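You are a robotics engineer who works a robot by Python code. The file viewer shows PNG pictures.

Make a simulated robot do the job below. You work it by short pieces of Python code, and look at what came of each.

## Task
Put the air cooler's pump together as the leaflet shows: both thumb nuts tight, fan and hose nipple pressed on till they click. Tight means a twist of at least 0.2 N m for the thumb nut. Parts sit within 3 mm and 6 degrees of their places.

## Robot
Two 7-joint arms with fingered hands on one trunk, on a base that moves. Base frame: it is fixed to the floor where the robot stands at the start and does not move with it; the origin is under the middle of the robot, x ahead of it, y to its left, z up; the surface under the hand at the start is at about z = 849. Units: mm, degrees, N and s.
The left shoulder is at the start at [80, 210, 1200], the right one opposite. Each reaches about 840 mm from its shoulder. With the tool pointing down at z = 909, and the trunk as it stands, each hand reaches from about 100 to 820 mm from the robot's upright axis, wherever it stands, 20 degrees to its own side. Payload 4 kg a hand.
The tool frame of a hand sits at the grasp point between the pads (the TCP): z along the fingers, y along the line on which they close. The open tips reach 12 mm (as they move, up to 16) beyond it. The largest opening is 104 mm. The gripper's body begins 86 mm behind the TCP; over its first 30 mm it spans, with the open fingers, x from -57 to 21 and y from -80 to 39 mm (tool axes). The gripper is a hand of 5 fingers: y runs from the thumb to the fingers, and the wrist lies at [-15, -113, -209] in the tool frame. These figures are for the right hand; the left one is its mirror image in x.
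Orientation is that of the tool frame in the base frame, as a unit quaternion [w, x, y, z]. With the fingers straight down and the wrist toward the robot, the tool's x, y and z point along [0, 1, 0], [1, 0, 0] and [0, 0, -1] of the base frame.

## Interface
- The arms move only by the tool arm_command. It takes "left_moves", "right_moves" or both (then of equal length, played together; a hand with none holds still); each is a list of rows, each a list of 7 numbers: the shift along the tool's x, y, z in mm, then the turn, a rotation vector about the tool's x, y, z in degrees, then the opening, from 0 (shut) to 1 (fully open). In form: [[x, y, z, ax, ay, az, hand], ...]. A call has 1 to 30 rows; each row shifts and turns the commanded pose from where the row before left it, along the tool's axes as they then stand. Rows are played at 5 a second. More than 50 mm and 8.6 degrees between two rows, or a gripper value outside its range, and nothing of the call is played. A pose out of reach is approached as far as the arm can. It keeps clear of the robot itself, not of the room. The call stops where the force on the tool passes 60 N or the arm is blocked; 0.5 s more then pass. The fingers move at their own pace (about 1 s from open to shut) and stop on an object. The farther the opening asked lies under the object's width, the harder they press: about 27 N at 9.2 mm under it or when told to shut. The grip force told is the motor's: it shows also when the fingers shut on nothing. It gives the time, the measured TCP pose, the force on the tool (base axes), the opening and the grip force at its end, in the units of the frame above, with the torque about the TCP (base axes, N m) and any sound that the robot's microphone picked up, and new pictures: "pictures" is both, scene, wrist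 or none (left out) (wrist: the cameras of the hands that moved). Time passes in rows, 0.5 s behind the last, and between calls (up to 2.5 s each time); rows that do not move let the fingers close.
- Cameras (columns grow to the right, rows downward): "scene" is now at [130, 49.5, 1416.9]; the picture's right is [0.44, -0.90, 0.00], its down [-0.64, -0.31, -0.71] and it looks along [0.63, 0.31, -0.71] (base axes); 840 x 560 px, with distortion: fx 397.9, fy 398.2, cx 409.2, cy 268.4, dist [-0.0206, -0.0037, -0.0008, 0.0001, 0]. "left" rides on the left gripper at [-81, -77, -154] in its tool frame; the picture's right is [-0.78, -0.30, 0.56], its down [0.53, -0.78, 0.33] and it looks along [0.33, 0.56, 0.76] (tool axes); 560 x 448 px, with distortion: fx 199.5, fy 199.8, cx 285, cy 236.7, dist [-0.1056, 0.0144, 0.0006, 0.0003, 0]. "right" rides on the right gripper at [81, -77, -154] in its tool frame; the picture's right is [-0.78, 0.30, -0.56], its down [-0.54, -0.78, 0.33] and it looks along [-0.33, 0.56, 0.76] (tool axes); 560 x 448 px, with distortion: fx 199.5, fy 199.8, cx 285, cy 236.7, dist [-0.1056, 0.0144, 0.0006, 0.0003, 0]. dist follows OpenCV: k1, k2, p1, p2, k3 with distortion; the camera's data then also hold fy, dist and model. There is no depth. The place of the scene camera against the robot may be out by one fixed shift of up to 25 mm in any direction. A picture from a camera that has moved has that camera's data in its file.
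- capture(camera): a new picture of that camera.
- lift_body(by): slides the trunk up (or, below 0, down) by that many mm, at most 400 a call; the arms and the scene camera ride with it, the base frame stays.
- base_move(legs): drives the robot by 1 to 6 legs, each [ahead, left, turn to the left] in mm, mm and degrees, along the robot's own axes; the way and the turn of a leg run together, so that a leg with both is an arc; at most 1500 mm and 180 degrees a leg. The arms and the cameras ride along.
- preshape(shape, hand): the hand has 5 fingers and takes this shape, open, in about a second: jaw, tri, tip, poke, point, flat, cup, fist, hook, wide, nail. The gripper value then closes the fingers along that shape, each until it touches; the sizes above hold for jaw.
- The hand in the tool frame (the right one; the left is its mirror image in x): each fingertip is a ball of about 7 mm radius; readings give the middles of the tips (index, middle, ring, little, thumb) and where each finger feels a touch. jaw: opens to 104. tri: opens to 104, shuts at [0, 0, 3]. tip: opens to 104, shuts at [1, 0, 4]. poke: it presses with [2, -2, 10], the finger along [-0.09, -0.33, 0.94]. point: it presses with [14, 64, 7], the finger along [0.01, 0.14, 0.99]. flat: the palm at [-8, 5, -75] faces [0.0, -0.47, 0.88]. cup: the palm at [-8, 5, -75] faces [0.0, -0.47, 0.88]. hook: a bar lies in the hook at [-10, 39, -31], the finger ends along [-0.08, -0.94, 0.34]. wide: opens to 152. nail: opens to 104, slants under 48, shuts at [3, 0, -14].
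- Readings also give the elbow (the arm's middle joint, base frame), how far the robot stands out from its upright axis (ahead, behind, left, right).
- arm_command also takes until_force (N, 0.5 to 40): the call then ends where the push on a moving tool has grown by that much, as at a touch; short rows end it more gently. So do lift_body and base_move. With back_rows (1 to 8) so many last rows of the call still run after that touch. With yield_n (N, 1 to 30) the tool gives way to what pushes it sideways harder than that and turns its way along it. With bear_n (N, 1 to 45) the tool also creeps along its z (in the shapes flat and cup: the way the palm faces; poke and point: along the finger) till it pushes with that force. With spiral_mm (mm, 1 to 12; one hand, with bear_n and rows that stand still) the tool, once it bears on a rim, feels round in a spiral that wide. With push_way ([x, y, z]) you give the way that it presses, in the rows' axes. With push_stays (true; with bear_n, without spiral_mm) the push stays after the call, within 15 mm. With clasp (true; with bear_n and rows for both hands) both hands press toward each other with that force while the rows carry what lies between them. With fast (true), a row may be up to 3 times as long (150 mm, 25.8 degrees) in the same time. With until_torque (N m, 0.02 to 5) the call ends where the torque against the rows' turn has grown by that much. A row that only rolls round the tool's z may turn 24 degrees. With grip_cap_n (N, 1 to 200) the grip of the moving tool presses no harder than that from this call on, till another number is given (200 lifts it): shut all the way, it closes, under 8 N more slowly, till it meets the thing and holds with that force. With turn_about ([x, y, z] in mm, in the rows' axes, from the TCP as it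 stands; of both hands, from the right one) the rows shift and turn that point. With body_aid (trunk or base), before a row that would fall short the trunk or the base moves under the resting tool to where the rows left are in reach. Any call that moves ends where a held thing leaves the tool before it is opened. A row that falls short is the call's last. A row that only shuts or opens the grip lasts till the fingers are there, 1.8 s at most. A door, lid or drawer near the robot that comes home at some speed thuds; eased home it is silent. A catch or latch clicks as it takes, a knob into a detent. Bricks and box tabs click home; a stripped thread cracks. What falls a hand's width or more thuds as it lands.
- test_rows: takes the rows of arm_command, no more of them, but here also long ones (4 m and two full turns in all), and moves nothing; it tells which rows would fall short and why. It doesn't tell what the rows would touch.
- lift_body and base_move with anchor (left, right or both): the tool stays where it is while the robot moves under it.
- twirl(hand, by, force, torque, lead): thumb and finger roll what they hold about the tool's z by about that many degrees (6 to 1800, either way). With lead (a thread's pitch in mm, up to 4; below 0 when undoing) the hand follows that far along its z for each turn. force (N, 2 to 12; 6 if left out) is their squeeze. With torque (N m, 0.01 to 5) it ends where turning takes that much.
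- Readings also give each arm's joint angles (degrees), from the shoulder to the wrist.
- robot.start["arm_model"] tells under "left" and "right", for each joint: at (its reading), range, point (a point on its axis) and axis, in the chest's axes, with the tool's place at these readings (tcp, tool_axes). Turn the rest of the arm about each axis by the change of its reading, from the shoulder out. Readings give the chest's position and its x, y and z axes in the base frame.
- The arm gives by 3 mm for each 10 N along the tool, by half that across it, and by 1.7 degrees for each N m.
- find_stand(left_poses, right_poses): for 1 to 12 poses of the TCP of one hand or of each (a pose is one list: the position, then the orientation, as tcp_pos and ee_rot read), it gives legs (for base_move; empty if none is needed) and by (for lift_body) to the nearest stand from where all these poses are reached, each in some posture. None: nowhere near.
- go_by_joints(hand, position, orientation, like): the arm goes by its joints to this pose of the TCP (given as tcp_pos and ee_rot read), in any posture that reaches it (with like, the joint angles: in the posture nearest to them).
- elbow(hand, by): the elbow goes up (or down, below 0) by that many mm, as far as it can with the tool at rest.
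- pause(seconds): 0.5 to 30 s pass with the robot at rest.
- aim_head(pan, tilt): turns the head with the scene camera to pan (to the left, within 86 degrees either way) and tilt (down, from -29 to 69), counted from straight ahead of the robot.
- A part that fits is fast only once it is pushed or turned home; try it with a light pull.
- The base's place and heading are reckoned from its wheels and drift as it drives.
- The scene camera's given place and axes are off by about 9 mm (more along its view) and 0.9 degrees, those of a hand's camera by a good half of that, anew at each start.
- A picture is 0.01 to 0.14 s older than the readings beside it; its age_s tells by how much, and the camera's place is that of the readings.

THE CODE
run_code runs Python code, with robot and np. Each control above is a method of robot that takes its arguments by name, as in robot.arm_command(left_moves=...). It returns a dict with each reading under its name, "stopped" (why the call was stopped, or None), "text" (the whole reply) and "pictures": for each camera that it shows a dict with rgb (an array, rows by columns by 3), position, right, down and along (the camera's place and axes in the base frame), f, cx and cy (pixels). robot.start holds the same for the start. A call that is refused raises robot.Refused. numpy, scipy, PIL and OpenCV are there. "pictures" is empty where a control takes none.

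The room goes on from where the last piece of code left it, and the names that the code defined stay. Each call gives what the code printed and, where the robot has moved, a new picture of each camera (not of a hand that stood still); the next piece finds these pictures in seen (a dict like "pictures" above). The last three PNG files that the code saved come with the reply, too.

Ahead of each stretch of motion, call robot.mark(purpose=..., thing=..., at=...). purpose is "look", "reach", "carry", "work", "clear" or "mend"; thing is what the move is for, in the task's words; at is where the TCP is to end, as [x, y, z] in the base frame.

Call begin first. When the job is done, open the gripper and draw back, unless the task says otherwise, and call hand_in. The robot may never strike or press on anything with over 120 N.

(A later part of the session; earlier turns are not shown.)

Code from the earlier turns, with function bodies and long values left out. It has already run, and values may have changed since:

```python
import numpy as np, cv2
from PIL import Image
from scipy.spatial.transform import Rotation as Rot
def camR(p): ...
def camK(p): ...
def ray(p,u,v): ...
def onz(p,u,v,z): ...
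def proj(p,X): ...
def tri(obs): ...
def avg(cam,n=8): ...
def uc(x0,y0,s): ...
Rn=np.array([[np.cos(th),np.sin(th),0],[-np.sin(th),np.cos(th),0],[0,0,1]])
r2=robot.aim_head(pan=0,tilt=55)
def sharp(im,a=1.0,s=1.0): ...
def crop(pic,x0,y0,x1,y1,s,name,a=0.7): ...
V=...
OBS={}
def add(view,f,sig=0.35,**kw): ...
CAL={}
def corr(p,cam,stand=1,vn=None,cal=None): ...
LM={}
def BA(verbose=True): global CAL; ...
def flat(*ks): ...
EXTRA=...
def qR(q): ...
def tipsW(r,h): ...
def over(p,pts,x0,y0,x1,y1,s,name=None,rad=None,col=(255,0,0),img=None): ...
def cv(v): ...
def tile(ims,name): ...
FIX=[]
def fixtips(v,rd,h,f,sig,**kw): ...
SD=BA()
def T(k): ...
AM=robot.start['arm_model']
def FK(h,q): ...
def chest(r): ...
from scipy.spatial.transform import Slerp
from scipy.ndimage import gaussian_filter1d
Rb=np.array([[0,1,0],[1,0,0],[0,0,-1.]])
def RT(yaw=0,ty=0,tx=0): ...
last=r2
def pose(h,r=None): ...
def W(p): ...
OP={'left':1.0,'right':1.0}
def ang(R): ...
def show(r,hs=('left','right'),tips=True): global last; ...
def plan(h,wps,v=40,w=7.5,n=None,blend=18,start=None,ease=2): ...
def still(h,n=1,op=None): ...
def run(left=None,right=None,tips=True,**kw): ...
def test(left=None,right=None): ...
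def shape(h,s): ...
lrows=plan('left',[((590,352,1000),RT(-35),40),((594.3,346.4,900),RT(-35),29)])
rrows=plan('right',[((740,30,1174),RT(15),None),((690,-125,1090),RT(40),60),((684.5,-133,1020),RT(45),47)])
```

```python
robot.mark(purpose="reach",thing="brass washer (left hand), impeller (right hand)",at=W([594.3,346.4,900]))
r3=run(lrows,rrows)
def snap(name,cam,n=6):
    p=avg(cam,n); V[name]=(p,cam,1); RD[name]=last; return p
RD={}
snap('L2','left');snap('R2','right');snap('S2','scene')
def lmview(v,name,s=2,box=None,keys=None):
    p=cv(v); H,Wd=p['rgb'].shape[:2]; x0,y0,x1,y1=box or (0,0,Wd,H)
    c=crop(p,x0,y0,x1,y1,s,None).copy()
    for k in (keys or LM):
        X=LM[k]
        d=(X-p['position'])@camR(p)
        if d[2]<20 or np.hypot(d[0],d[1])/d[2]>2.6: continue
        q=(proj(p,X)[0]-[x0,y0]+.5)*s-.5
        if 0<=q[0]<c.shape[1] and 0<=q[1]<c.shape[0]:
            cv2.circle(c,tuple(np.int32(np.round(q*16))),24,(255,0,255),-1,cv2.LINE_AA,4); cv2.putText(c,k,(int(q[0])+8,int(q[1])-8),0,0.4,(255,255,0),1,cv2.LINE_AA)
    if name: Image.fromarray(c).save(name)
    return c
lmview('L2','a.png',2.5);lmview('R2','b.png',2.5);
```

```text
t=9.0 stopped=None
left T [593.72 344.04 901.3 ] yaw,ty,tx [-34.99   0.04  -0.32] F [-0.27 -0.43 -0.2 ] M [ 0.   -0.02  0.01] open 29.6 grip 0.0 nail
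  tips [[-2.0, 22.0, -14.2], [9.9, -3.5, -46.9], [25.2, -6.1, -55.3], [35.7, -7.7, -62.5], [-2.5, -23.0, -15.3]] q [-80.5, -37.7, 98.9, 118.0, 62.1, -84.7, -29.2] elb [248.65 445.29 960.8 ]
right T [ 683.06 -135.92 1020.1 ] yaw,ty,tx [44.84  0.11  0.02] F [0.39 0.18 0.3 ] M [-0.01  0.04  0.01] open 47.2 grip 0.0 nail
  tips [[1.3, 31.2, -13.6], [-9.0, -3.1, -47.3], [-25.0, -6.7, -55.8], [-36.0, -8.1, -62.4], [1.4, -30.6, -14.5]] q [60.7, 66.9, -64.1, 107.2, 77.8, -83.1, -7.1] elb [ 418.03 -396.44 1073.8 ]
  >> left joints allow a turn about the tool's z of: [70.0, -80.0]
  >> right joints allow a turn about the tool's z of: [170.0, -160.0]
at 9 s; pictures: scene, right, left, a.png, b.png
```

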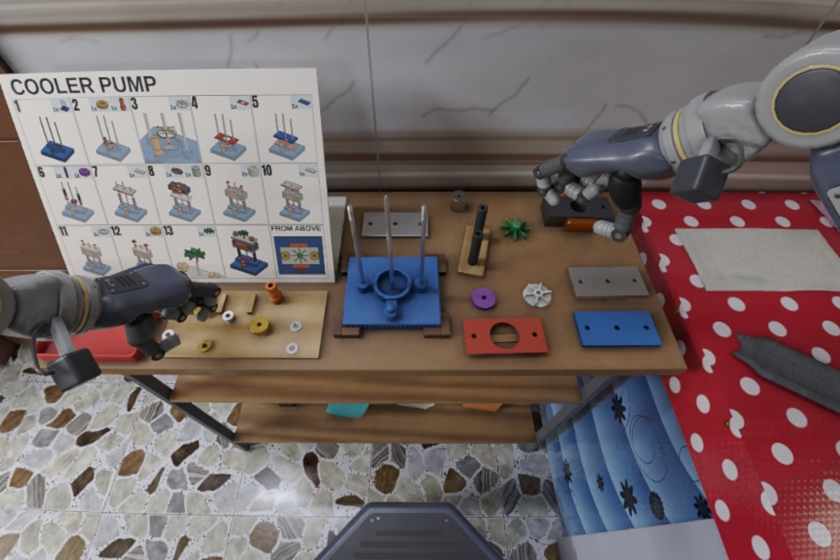

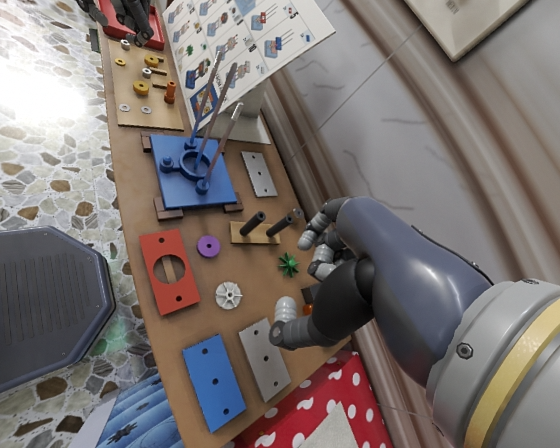

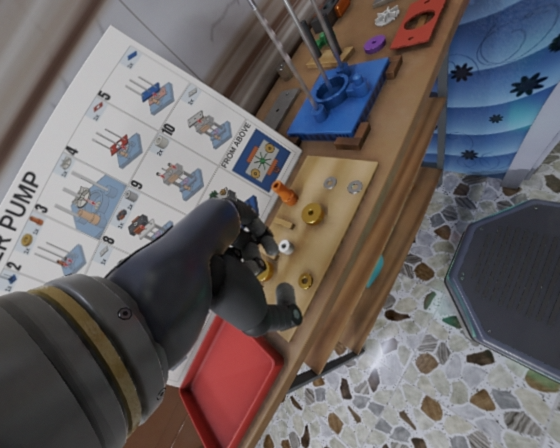

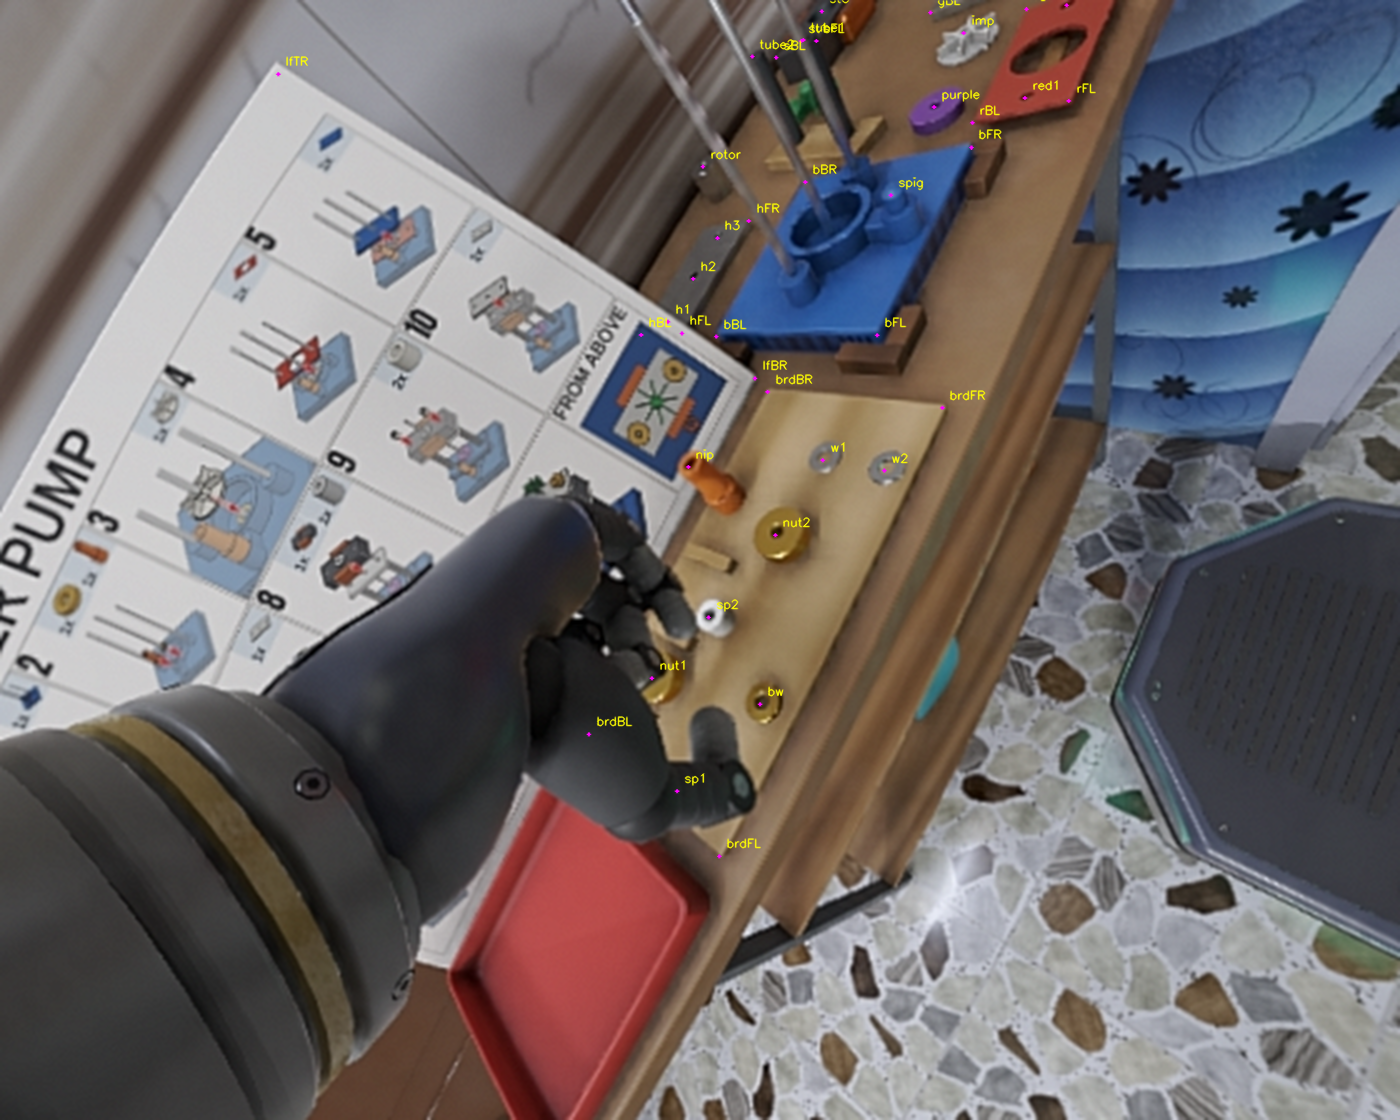

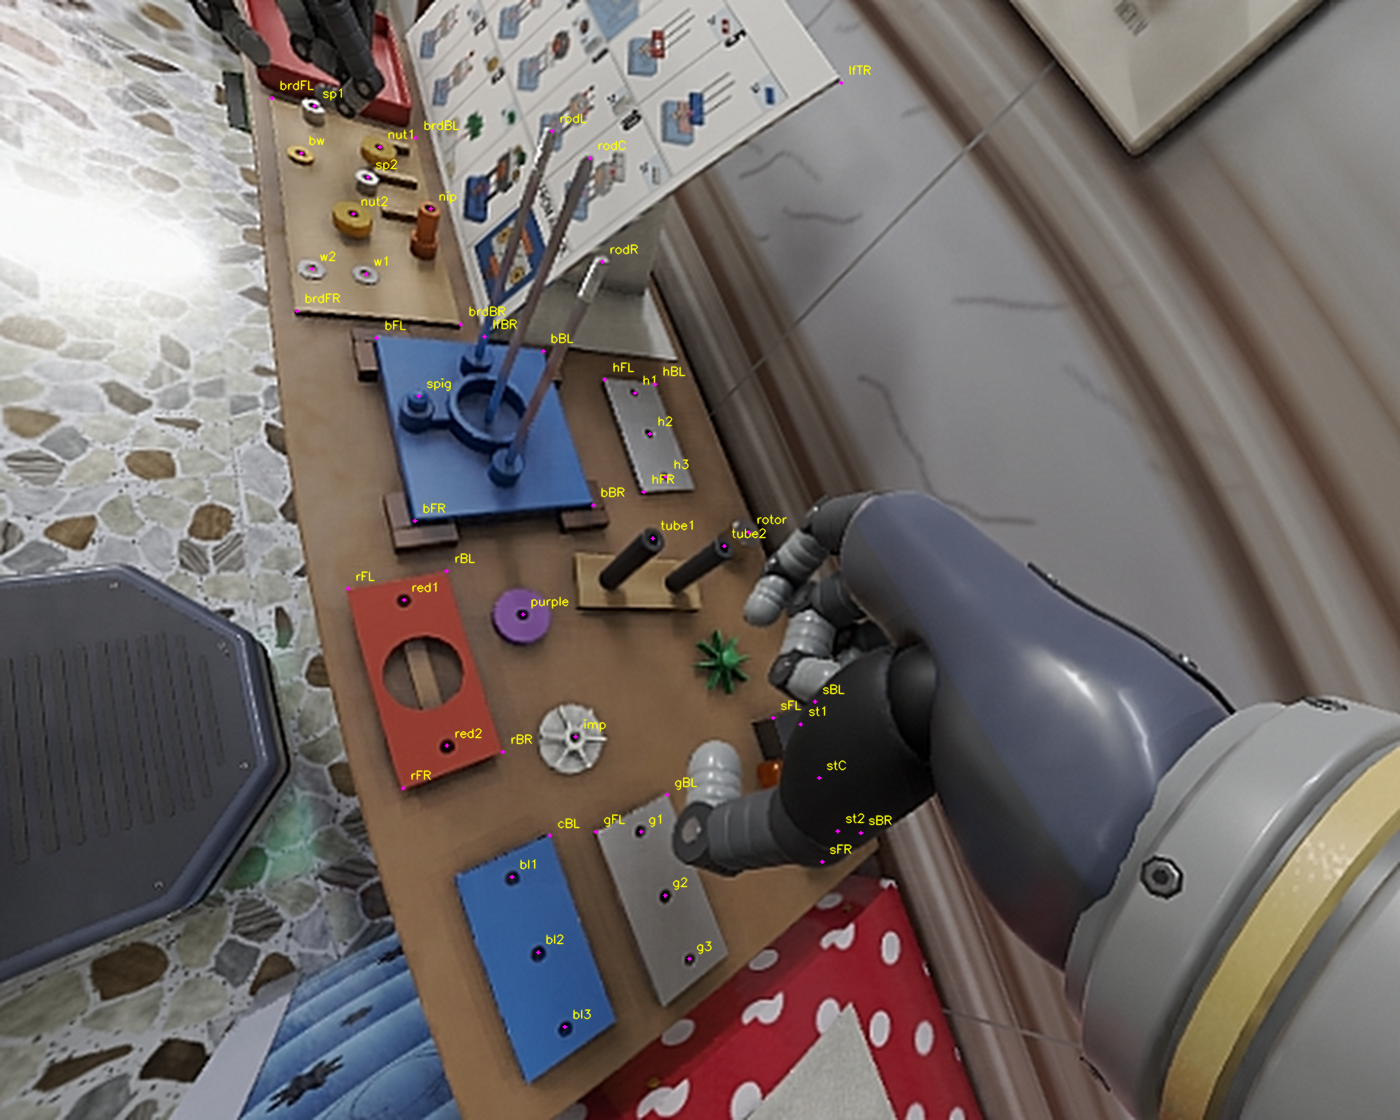

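```python
from scipy.ndimage import map_coordinates, gaussian_filter
from scipy.optimize import minimize
def samp(im,P): return np.stack([map_coordinates(im[...,c],[P[...,1],P[...,0]],order=1,mode='nearest') for c in range(3)],-1)
def prep(p):
    im=p['rgb'].astype(np.float32); return cv2.GaussianBlur(cv2.resize(im,None,fx=4,fy=4,interpolation=cv2.INTER_CUBIC),(0,0),1.0)
def circpts(p,X,r,n=48,a0=0,a1=360,Rm=None):
    a=np.radians(np.linspace(a0,a1,n,endpoint=False)); Rm=Rn.T if Rm is None else Rm
    e=np.c_[np.cos(a),np.sin(a),0*a]@Rm.T; tg=np.c_[-np.sin(a),np.cos(a),0*a]@Rm.T
    U=proj(p,X+r*e); Tn=proj(p,X+r*e+.05*tg)-U; Tn/=np.linalg.norm(Tn,axis=1)[:,None]
    return U,np.c_[Tn[:,1],-Tn[:,0]]
def escore(im,U,N,d=0.6):
    g=samp(im,(U+d*N+.5)*4-.5)-samp(im,(U-d*N+.5)*4-.5); return np.mean(np.linalg.norm(g,axis=-1)**0.7,-1)
def circ_obs(p,X,rs,rng=2.5,im=None):
    im=prep(p) if im is None else im
    UN=[circpts(p,X,r) for r in np.atleast_1d(rs)]; U=np.vstack([u for u,n in UN]); N=np.vstack([n for u,n in UN])
    g=np.arange(-rng,rng+.01,.25); D=np.stack(np.meshgrid(g,g),-1).reshape(-1,2)
    sc=escore(im,U[None]+D[:,None],N[None]); d=D[np.argmax(sc)]
    s=minimize(lambda d:-escore(im,U+d,N),d,method='Nelder-Mead',options=dict(xatol=.01,initial_simplex=[d,d+[.2,0],d+[0,.2]]))
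    return proj(p,X)[0]+s.x,s.x,-s.fun
def circ_rad(p,X,r0,r1):
    im=prep(p); rr=np.arange(r0,r1,.1); sc=[circ_obs(p,X,r,1.5,im)[2] for r in rr]; return rr[int(np.argmax(sc))]
for k,v,a,b in [('red1','R2',2.5,5),('red2','R2',2.5,5),('bl2','R2',2.5,5),('g2','R2',2.5,5),('g3','R2',2.5,5),('purple','R2',2.5,5),('purple','R2',16,21),('bw','L2',2.5,5),('bw','L2',7,11),('bw','S1',7,11),('w1','S1',7,11),('w2','L2',7,11),('w2','L2',2.5,5),('nut2','L2',12,16),('nut2','R1',12,16),('nut2','L2',2,5),('sp2','L2',6,10),('sp2','R1',6,10),('sp2','L2',2,5),('tube1','S1',5,9),('rotor','S1',10,15),('nip','S1',5,9),('stC','S1',12,18)]:
    print(k,v,round(circ_rad(cv(v),LM[k],a,b),1),end='; ')
_=crop(V['L2'][0],255,145,375,305,8,'a.png');_=crop(V['R2'][0],150,40,260,210,7,'b.png');_=crop(V['R2'][0],185,195,315,320,9,'c.png')
```

```text
red1 R2 3.7; red2 R2 3.7; bl2 R2 3.8; g2 R2 3.8; g3 R2 3.5; purple R2 3.4; purple R2 17.5; bw L2 3.4; bw L2 9.5; bw S1 7.6; w1 S1 8.2; w2 L2 9.2; w2 L2 3.0; nut2 L2 13.5; nut2 R1 12.8; nut2 L2 3.0; sp2 L2 8.0; sp2 R1 7.9; sp2 L2 2.9; tube1 S1 8.2; rotor S1 14.2; nip S1 5.1; stC S1 14.3;
at 9 s; pictures: a.png, b.png, c.png
```

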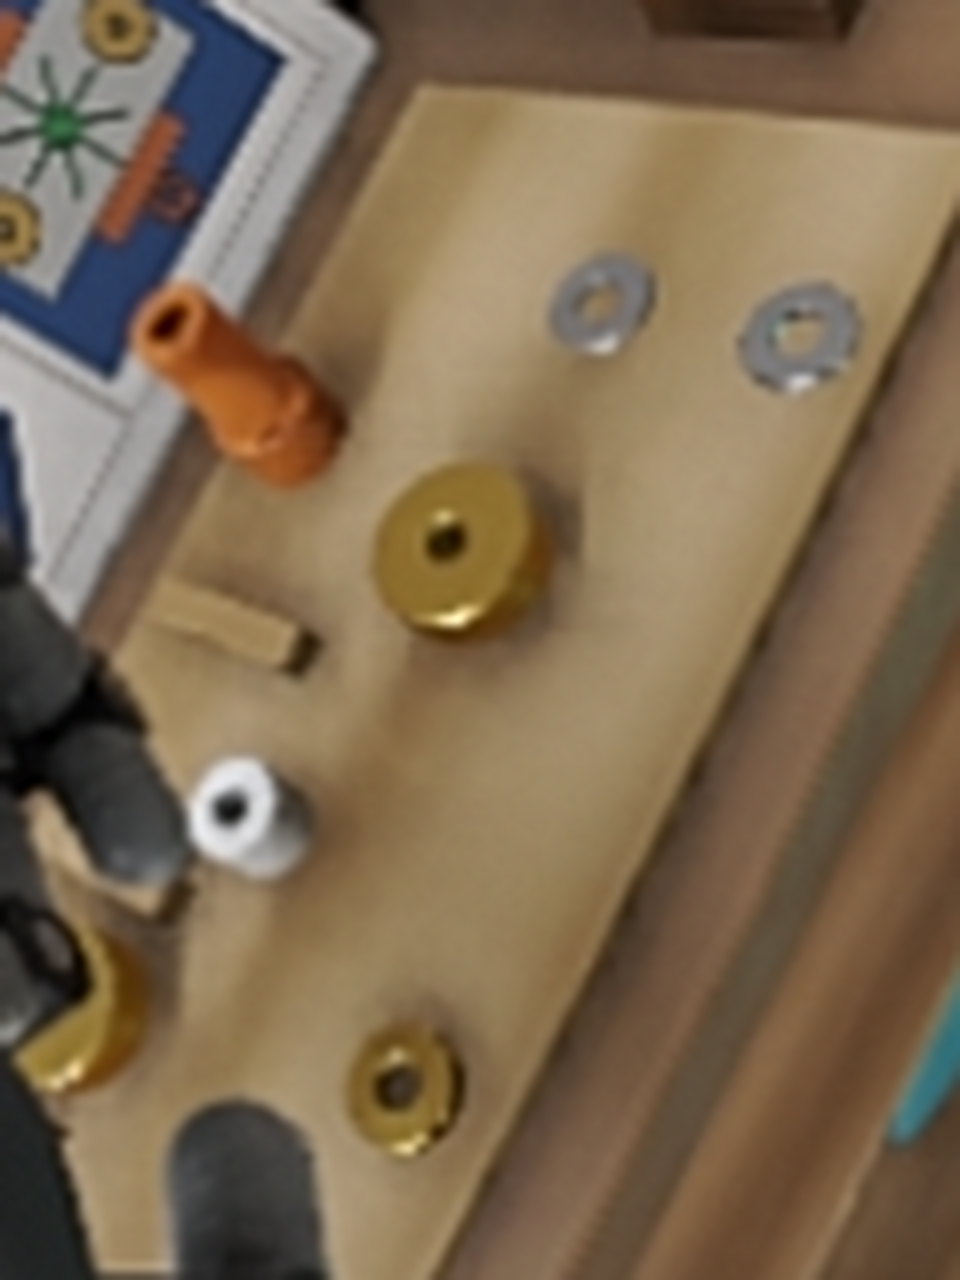

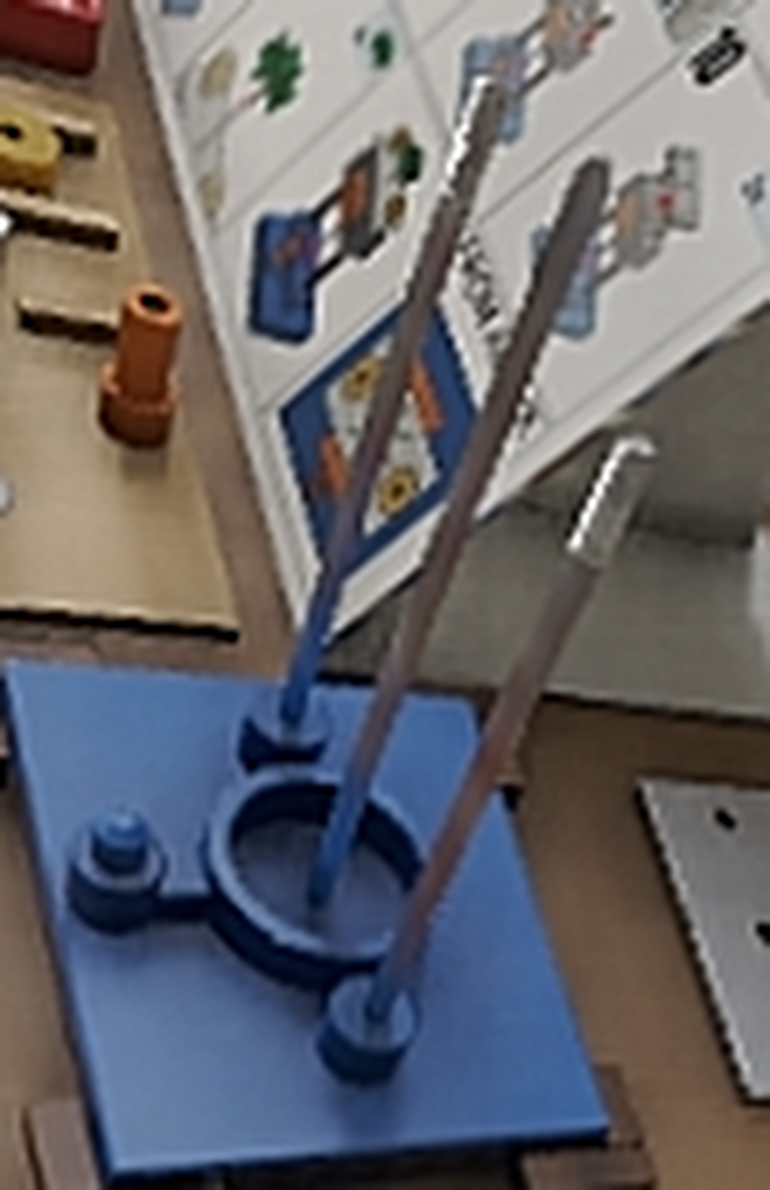

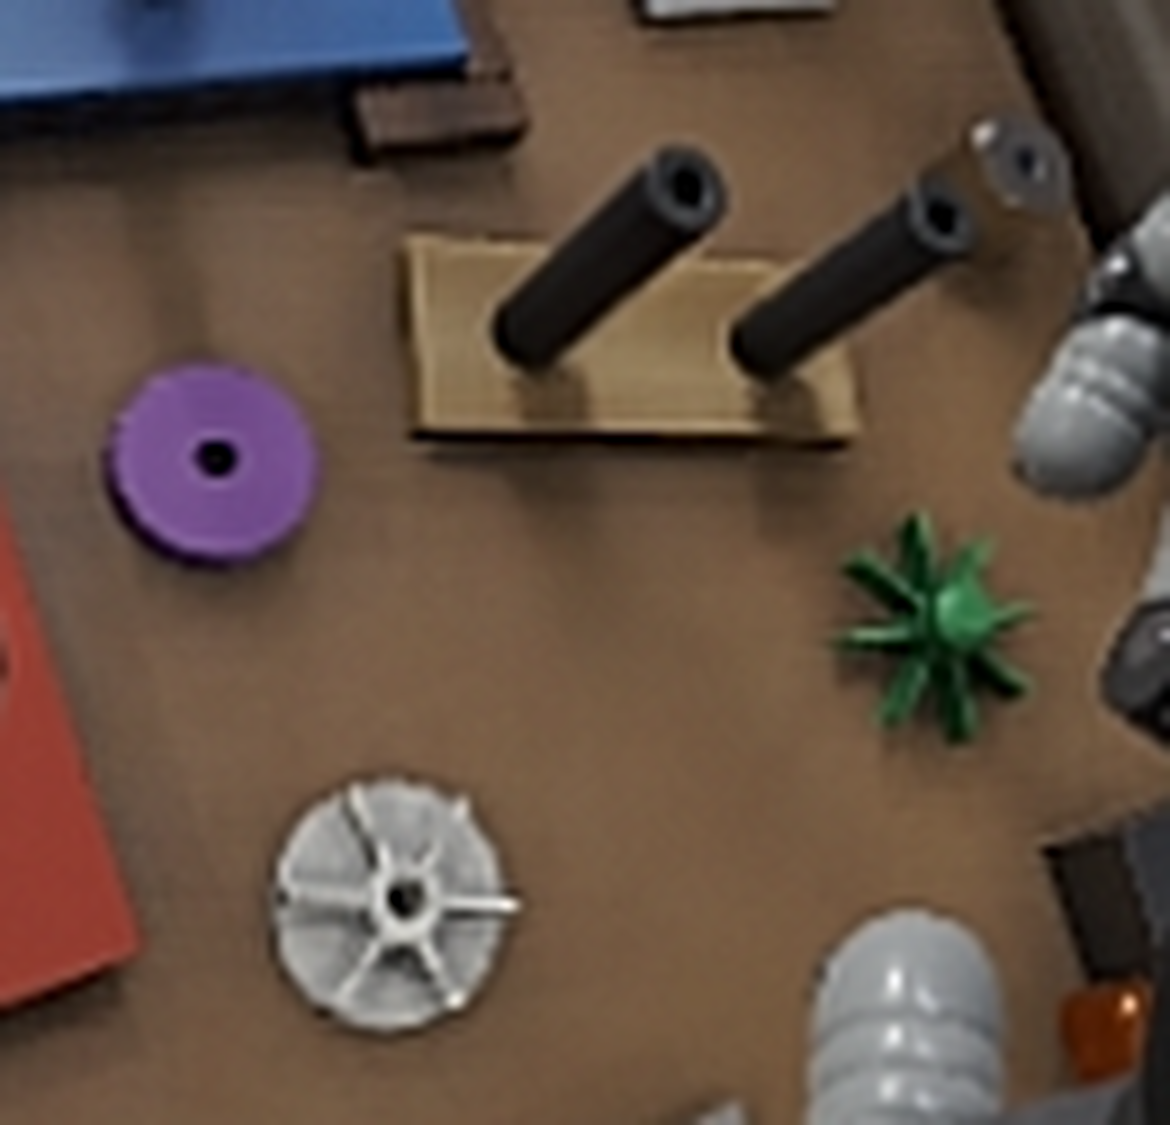

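```python
RADS=dict(red1=3.7,red2=3.7,bl1=3.7,bl2=3.7,bl3=3.7,g1=3.7,g2=3.7,g3=3.7,h1=3.7,h2=3.7,h3=3.7,purple=3.5,bw=3.4,nut1=3.0,nut2=3.0,sp1=[3.3,7.9],sp2=[3.3,7.9],w1=[3.3,9],w2=[3.3,9],nip=3.8,tube1=3.6,tube2=3.6,st1=3.7,st2=3.7,stC=14.3,rotor=3.5,imp=3.4)
def auto(v,keys,sig=0.3,rng=2.5,pr=True):
    p=cv(v) if v in CAL else corr(*V[v]); im=prep(p); out=[]
    for k in keys:
        u,d,s=circ_obs(p,LM[k],RADS[k],rng,im); OBS[(v,k)]=(*u,sig); out.append('%s(%.1f,%.1f|%.0f)'%(k,*d,s))
    if pr: print(v,' '.join(out))
auto('R2',['red1','red2','bl1','bl2','bl3','g1','g2','g3','h1','h2','purple','nut1','nut2','sp1','sp2','w1','w2','nip','tube1','tube2'])
add('R2',uc(185,195,9),imp=(404,899),fan=(964,611),rotor=(1025,162))
add('R2',uc(150,40,7),0.6,rodL=(487,84),rodC=(597,163),rodR=(635,444),spig=(123,822),bFR=(108,1171),bBR=(608,1129),bFL=(8,660))
add('R2',uc(0,0,2.5),0.5,rFL=(348,588),rBL=(447,570),rFR=(403,788),rBR=(503,751),brdFR=(296,312),brdBR=(461,326))
add('L2',uc(255,145,8),0.3,bw=(398,1082),sp2=(231,809),nut2=(447,540),w1=(601,303),w2=(799,336),nip=(168,325),brdBR=(421,85))
auto('L2',['purple','red1','h2'],0.4)
auto('S2',['red1','red2','bl1','bl2','bl3','g1','g2','g3','h1','h2','purple','nut2','sp2','w1','w2','nip','tube1','tube2','bw'])
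SD=BA()
for k in ['rodL','rodC','rodR','spig','bw','nip','brdFR','bFL','h2','g2','bl2','red1','red2','purple','imp','stC','tube1','rotor','fan']: print(k,T(k),SD[k])
def showtips(v,h,box,s,name=None,extra=None):
    return over(cv(v),tipsW(RD[v],h)[[0,4]],*box,s,name,rad=7)
tile([showtips('L2','left',(240,210,320,345),7),showtips('R2','right',(260,205,340,355),7)],'a.png')
tile([showtips('S2','left',(130,260,240,370),7),showtips('S2','right',(525,150,640,250),7)],'b.png')
```

```text
R2 red1(-0.1,0.4|23) red2(0.1,0.4|24) bl1(0.1,0.5|21) bl2(0.1,0.6|22) bl3(0.2,0.9|22) g1(-0.4,-0.2|26) g2(0.0,0.4|25) g3(0.2,0.3|22) h1(-0.5,-0.1|26) h2(-0.4,-0.2|31) purple(-0.2,0.2|28) nut1(-0.4,0.0|31) nut2(0.0,0.1|31) sp1(-0.5,-0.1|38) sp2(-0.2,0.0|38) w1(-0.3,-0.4|20) w2(-0.1,-0.4|18) nip(-0.3,-0.1|32) tube1(0.0,0.4|17) tube2(-0.1,0.6|17)
L2 purple(0.4,-0.5|15) red1(0.8,-0.7|15) h2(0.3,-1.1|16)
S2 red1(-0.1,-0.2|18) red2(-0.2,-0.2|19) bl1(-0.2,-0.3|18) bl2(-0.3,-0.2|19) bl3(-0.4,-0.1|17) g1(-0.6,0.1|15) g2(-0.5,0.0|16) g3(-0.5,0.0|15) h1(-0.1,-0.3|18) h2(-0.1,-0.4|20) purple(-0.2,-0.2|21) nut2(-0.4,-0.4|24) sp2(-0.5,-0.5|30) w1(-0.5,-0.5|14) w2(-0.7,-0.5|15) nip(-0.3,-0.4|26) tube1(-0.1,-0.1|12) tube2(-0.1,0.0|12) bw(-0.6,-0.4|24)
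scene [ 6.55  1.92 25.69  0.94 -0.3   0.05] +- [3.17 4.76 5.84 0.12 0.13 0.1 ]
right [-1.38 -1.63  5.86  0.17 -0.08  0.15] +- [0.74 0.67 0.82 0.11 0.13 0.11]
left [-1.25  0.35 -4.5  -0.27  0.07  0.32] +- [0.74 0.99 1.06 0.16 0.12 0.11]
shift [ 4.36  3.2  -7.26] +- [2.04 3.24 7.32]
odo [-4.   -1.74  0.04] +- [0.96 1.05 0.09]
S0 rms 0.36 [-0.18 -0.04  0.43  0.03 -0.01  0.02] []
R0 rms 0.38 [ 0.02  0.05  0.15 -0.   -0.02 -0.  ] []
L0 rms 0.61 [ 0.13 -0.02  0.16  0.02 -0.06  0.01] [('rodR', np.float64(1.0)), ('imp', np.float64(1.5)), ('bBR', np.float64(1.0)), ('brdFR', np.float64(0.9)), ('lfTR', np.float64(1.8))]
S1a rms 0.34 [ 0.27  0.06 -0.15  0.07  0.04  0.02] [('bFL', np.float64(0.9)), ('spig', np.float64(1.2)), ('lfTR', np.float64(1.1))]
S1 rms 0.31 [-0.04 -0.01 -0.16 -0.03  0.   -0.02] [('lfTR', np.float64(1.1))]
R1 rms 0.33 [ 0.02  0.01 -0.    0.02  0.03  0.03] [('spig', np.float64(1.0))]
L1 rms 0.36 [ 0.1  -0.31 -0.12 -0.05  0.06 -0.05] []
L2 rms 0.20 [-0.05  0.38  0.01  0.02  0.01  0.03] []
R2 rms 0.40 [ 0.03 -0.02 -0.19  0.01 -0.02 -0.02] [('bFL', np.float64(1.0))]
S2 rms 0.14 [-0.06  0.06 -0.1  -0.07 -0.01  0.  ] []
rodL [ 683.71  129.1  1043.42] [0.68 0.58 0.83]
rodC [ 684.5    85.99 1059.05] [0.69 0.61 0.86]
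rodR [ 684.22   43.61 1043.48] [0.72 0.6  0.84]
spig [637.35  86.33 897.45] [0.76 0.69 1.34]
bw [594.04 345.84 862.41] [0.66 0.8  1.2 ]
nip [672.12 259.59 897.71] [0.66 0.63 1.01]
brdFR [580.41 185.08 857.57] [0.62 0.63 1.08]
bFL [624.62 154.71 870.42] [0.67 0.63 1.1 ]
h2 [824.78  86.72 859.65] [0.91 0.62 1.1 ]
g2 [ 707.1  -246.67  859.56] [1.02 0.94 1.12]
bl2 [ 626.22 -237.02  859.59] [0.97 0.9  1.24]
red1 [610.27 -29.32 864.67] [0.71 0.59 1.06]
red2 [ 612.85 -114.92  864.67] [0.8  0.67 1.09]
purple [675.73 -50.54 860.66] [0.8  0.61 1.16]
imp [ 684.11 -133.67  861.96] [0.97 0.73 1.35]
stC [ 847.8  -228.78  880.05] [2.09 1.08 1.85]
tube1 [740.87 -38.66 931.57] [0.87 0.6  1.07]
rotor [870.46 -24.31 882.22] [1.21 0.72 1.3 ]
fan [ 812.91 -118.31  872.58] [2.19 0.9  2.5 ]
at 9 s; pictures: a.png, b.png
```

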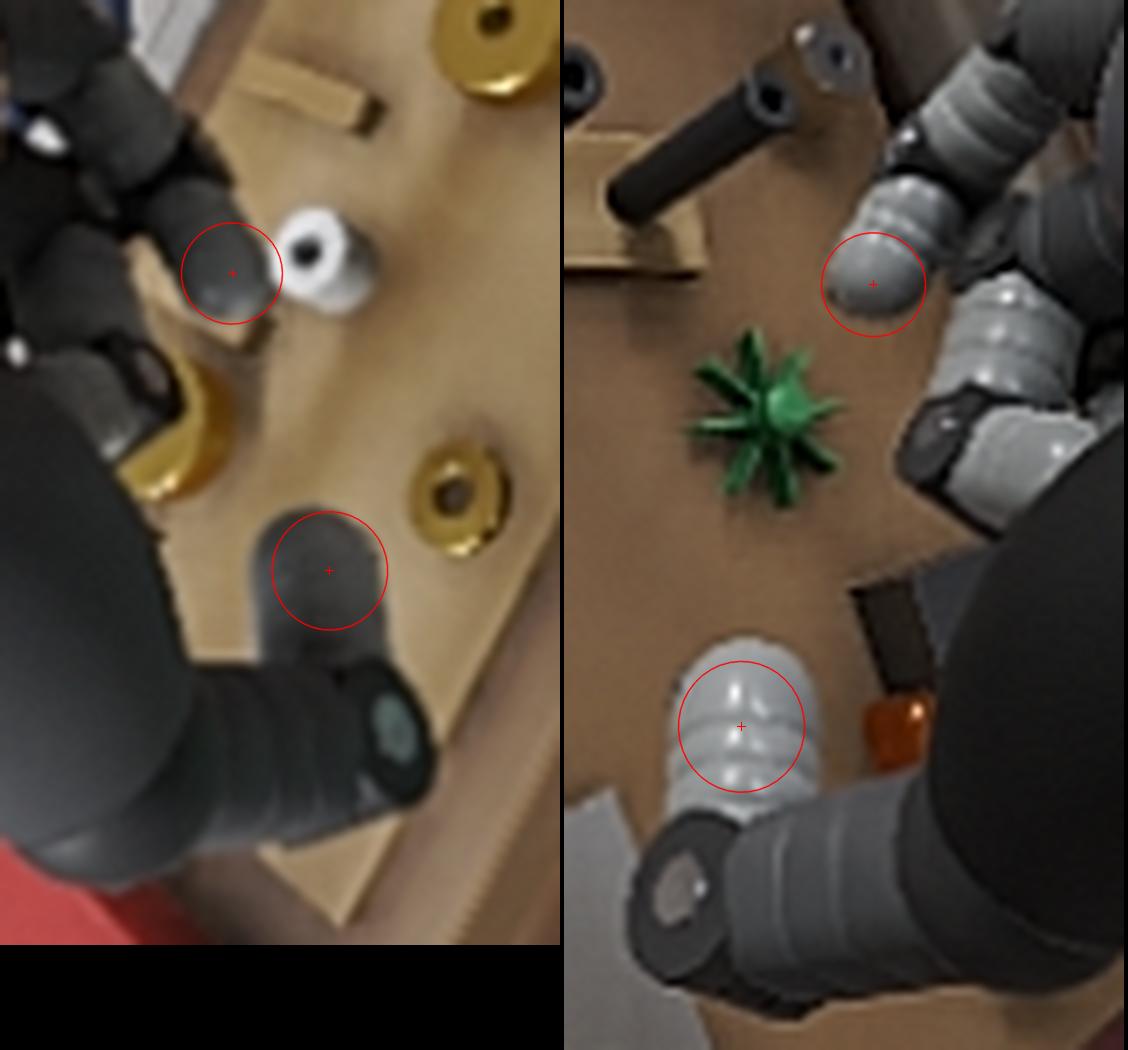

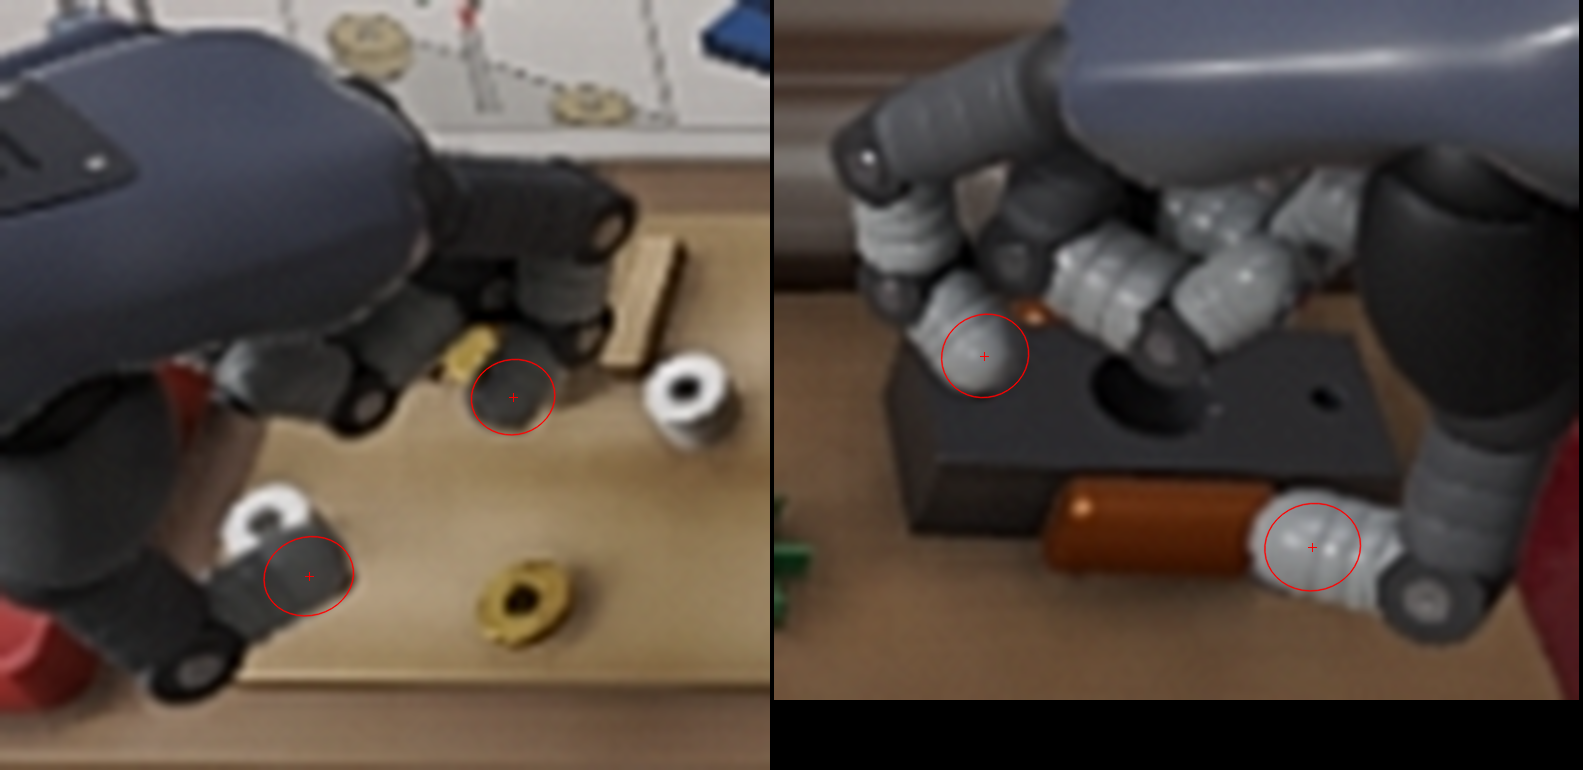

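```python
def at(pt,R,local): return np.array(pt,float)-R@np.array(local,float)
Rw=RT(-52); b=T('bw'); zb=857.6
tgt=at([b[0],b[1],zb+4+7],Rw,[-2.5,0,-14.7])
robot.mark(purpose="reach",thing="brass washer",at=W(tgt))
r=run(left=plan('left',[(tgt+[0,0,22],Rw,29),(tgt,Rw,29)],v=14,w=7)); print('err',pose('left')[0]-tgt)
snap('L3','left'); snap('S3','scene'); snap('R3','right')
def pcrop(v,X,hw,s,name=None,pts=None,rad=None):
    p=cv(v) if v in V else v; u=proj(p,X)[0]; H,Wd=p['rgb'].shape[:2]
    x0=int(np.clip(u[0]-hw,0,Wd-2*hw)); y0=int(np.clip(u[1]-hw,0,H-2*hw)); print(v if isinstance(v,str) else '','crop',x0,y0,s)
    return over(p,[] if False else (pts if pts is not None else [X]),x0,y0,x0+2*hw,y0+2*hw,s,name,rad)
tile([pcrop('L3',LM['bw'],45,8),pcrop('S3',LM['bw'],45,8)],'a.png')
```

```text
t=10.6 stopped=None
left T [595.64 349.2  853.6 ] yaw,ty,tx [-52.14   0.07   0.36] F [-0.07  0.67  0.2 ] M [-0.05  0.01  0.02] open 29.6 grip 0.1 nail
  tips [[-2.0, 22.0, -14.2], [9.9, -3.5, -46.9], [25.2, -6.1, -55.3], [35.7, -7.7, -62.5], [-2.5, -23.0, -15.3]] q [-82.7, -39.1, 95.5, 106.5, 69.6, -82.9, -50.9] elb [250.07 453.4  968.3 ]
  >> left joints allow a turn about the tool's z of: [50.0, -290.0]
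err [-0.36  1.82 -0.3 ]
L3 crop 236 224 8
S3 crop 159 300 8
at 11 s; pictures: scene, left, a.png
```

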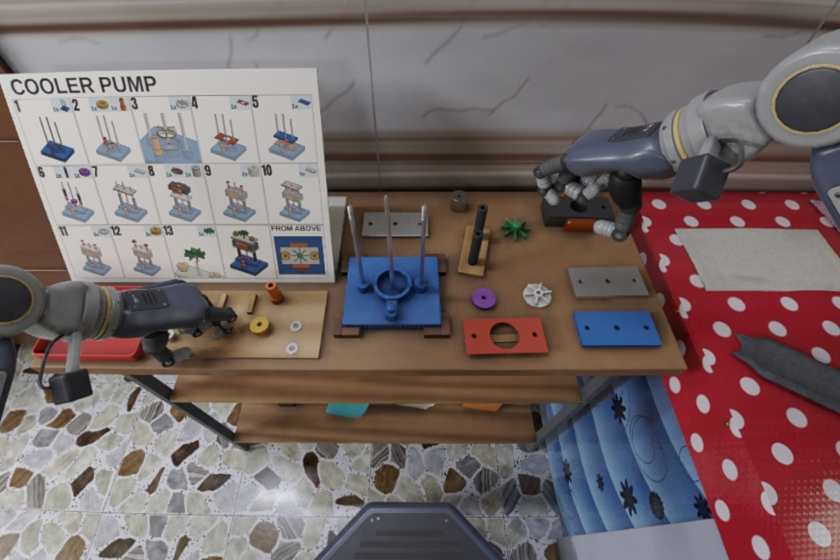

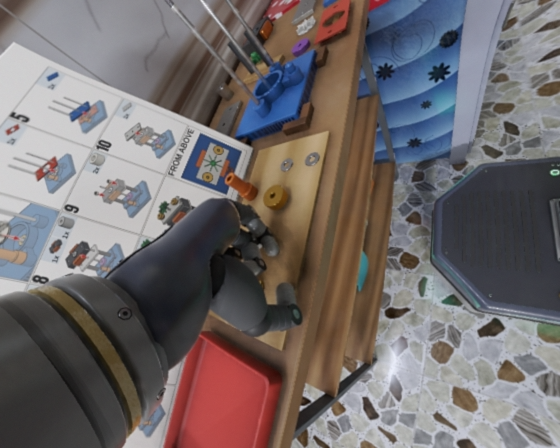

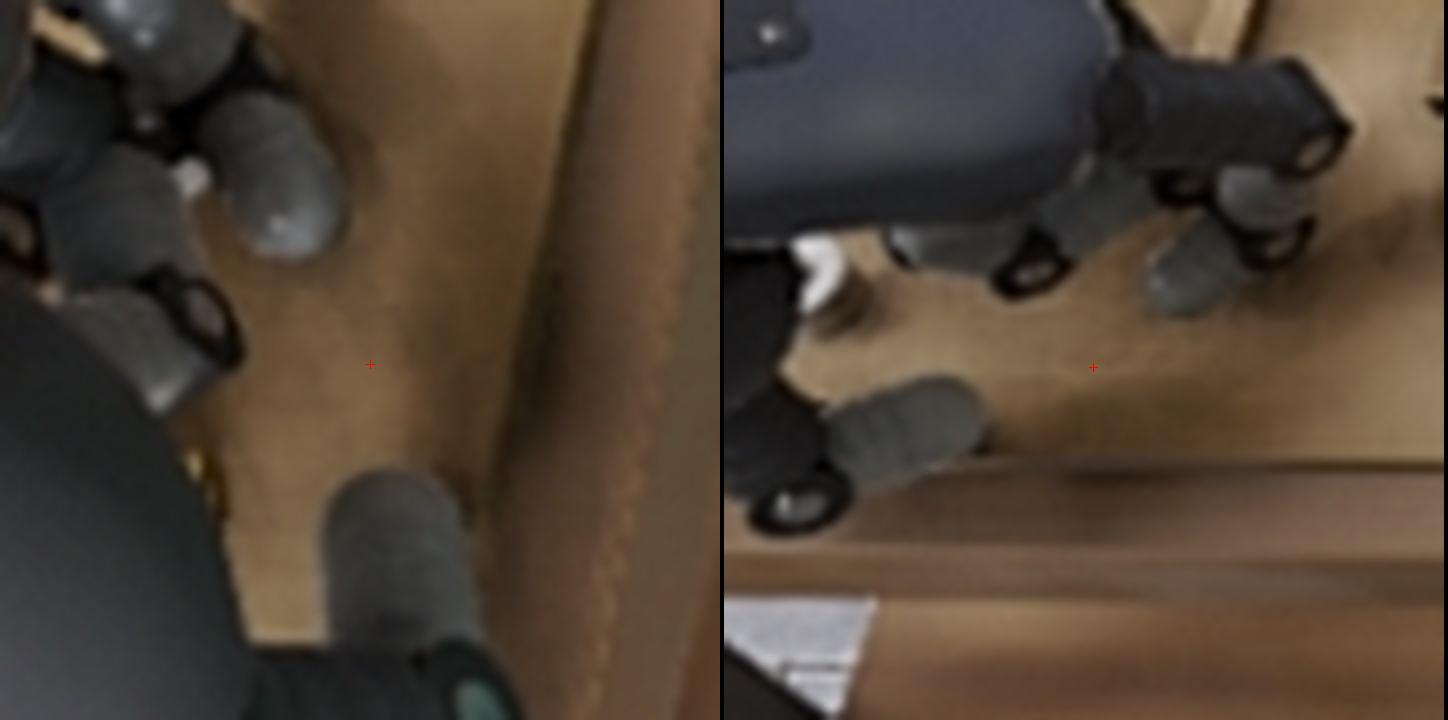

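```python
print(r['text'])
S3b=avg('scene',6)
tile([crop(V['S2'][0],130,265,340,385,4,None),crop(S3b,130,265,340,385,4,None)],'a.png')
tile([crop(V['R2'][0],70,0,200,140,6,None),crop(V['R3'][0],70,0,200,140,6,None)],'b.png')
d=np.abs(V['S2'][0]['rgb'].astype(int)-S3b['rgb'].astype(int)).max(2); Image.fromarray(cv2.resize(np.clip(d*4,0,255).astype(np.uint8),None,fx=1.6,fy=1.6)).save('c.png')
```

```text
time: 10.6
left_tcp_pos: [436.1, 535.3, 853.6]
left_ee_rot: [-0.003, 0.873, 0.487, -0.001]
left_contact_force: [-0.3, 0.6, 0.2]
left_moment: [-0.05, -0.01, 0.02]
left_opening: 29.6
left_gripper_force: 0.1
left_shape: nail
left_fingertips: [[-2.0, 22.0, -14.2], [9.9, -3.5, -46.9], [25.2, -6.1, -55.3], [35.7, -7.7, -62.5], [-2.5, -23.0, -15.3]]
left_joint angles: [-82.7, -39.1, 95.5, 106.5, 69.6, -82.9, -50.9]
left_elbow: [75.9, 512.2, 968.3]
right_tcp_pos: [687.6, 111.3, 1020.5]
right_ee_rot: [-0.001, 0.214, 0.977, 0.0]
right_contact_force: [0.5, -0.4, 0.7]
right_moment: [0.0, -0.01, 0.0]
right_opening: 46.9
right_gripper_force: 0.1
right_shape: nail
right_fingertips: [[1.3, 31.2, -13.6], [-9.0, -3.1, -47.3], [-25.0, -6.7, -55.8], [-36.0, -8.1, -62.4], [1.4, -30.6, -14.5]]
right_joint angles: [60.6, 67.0, -64.1, 107.2, 77.9, -83.2, -7.1]
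right_elbow: [530.2, -225.4, 1073.8]
left joints allow a turn about the tool's z of: [50.0, -290.0]
trunk travel left (down, up): [-575.0, 265.0]
robot x, y, heading: [186.3, 136.3, 20.7]
stands out: [525.0, 270.0, 463.0, 533.0]
chest position: [184.1, 132.1, 1200.0]
chest axes: [[0.9356, 0.3529, -0.0019], [-0.3529, 0.9356, 0.0], [0.0018, 0.0007, 1.0]]
head pan, tilt: [0.1, 55.0]
at 11 s; pictures: a.png, b.png, c.png
```

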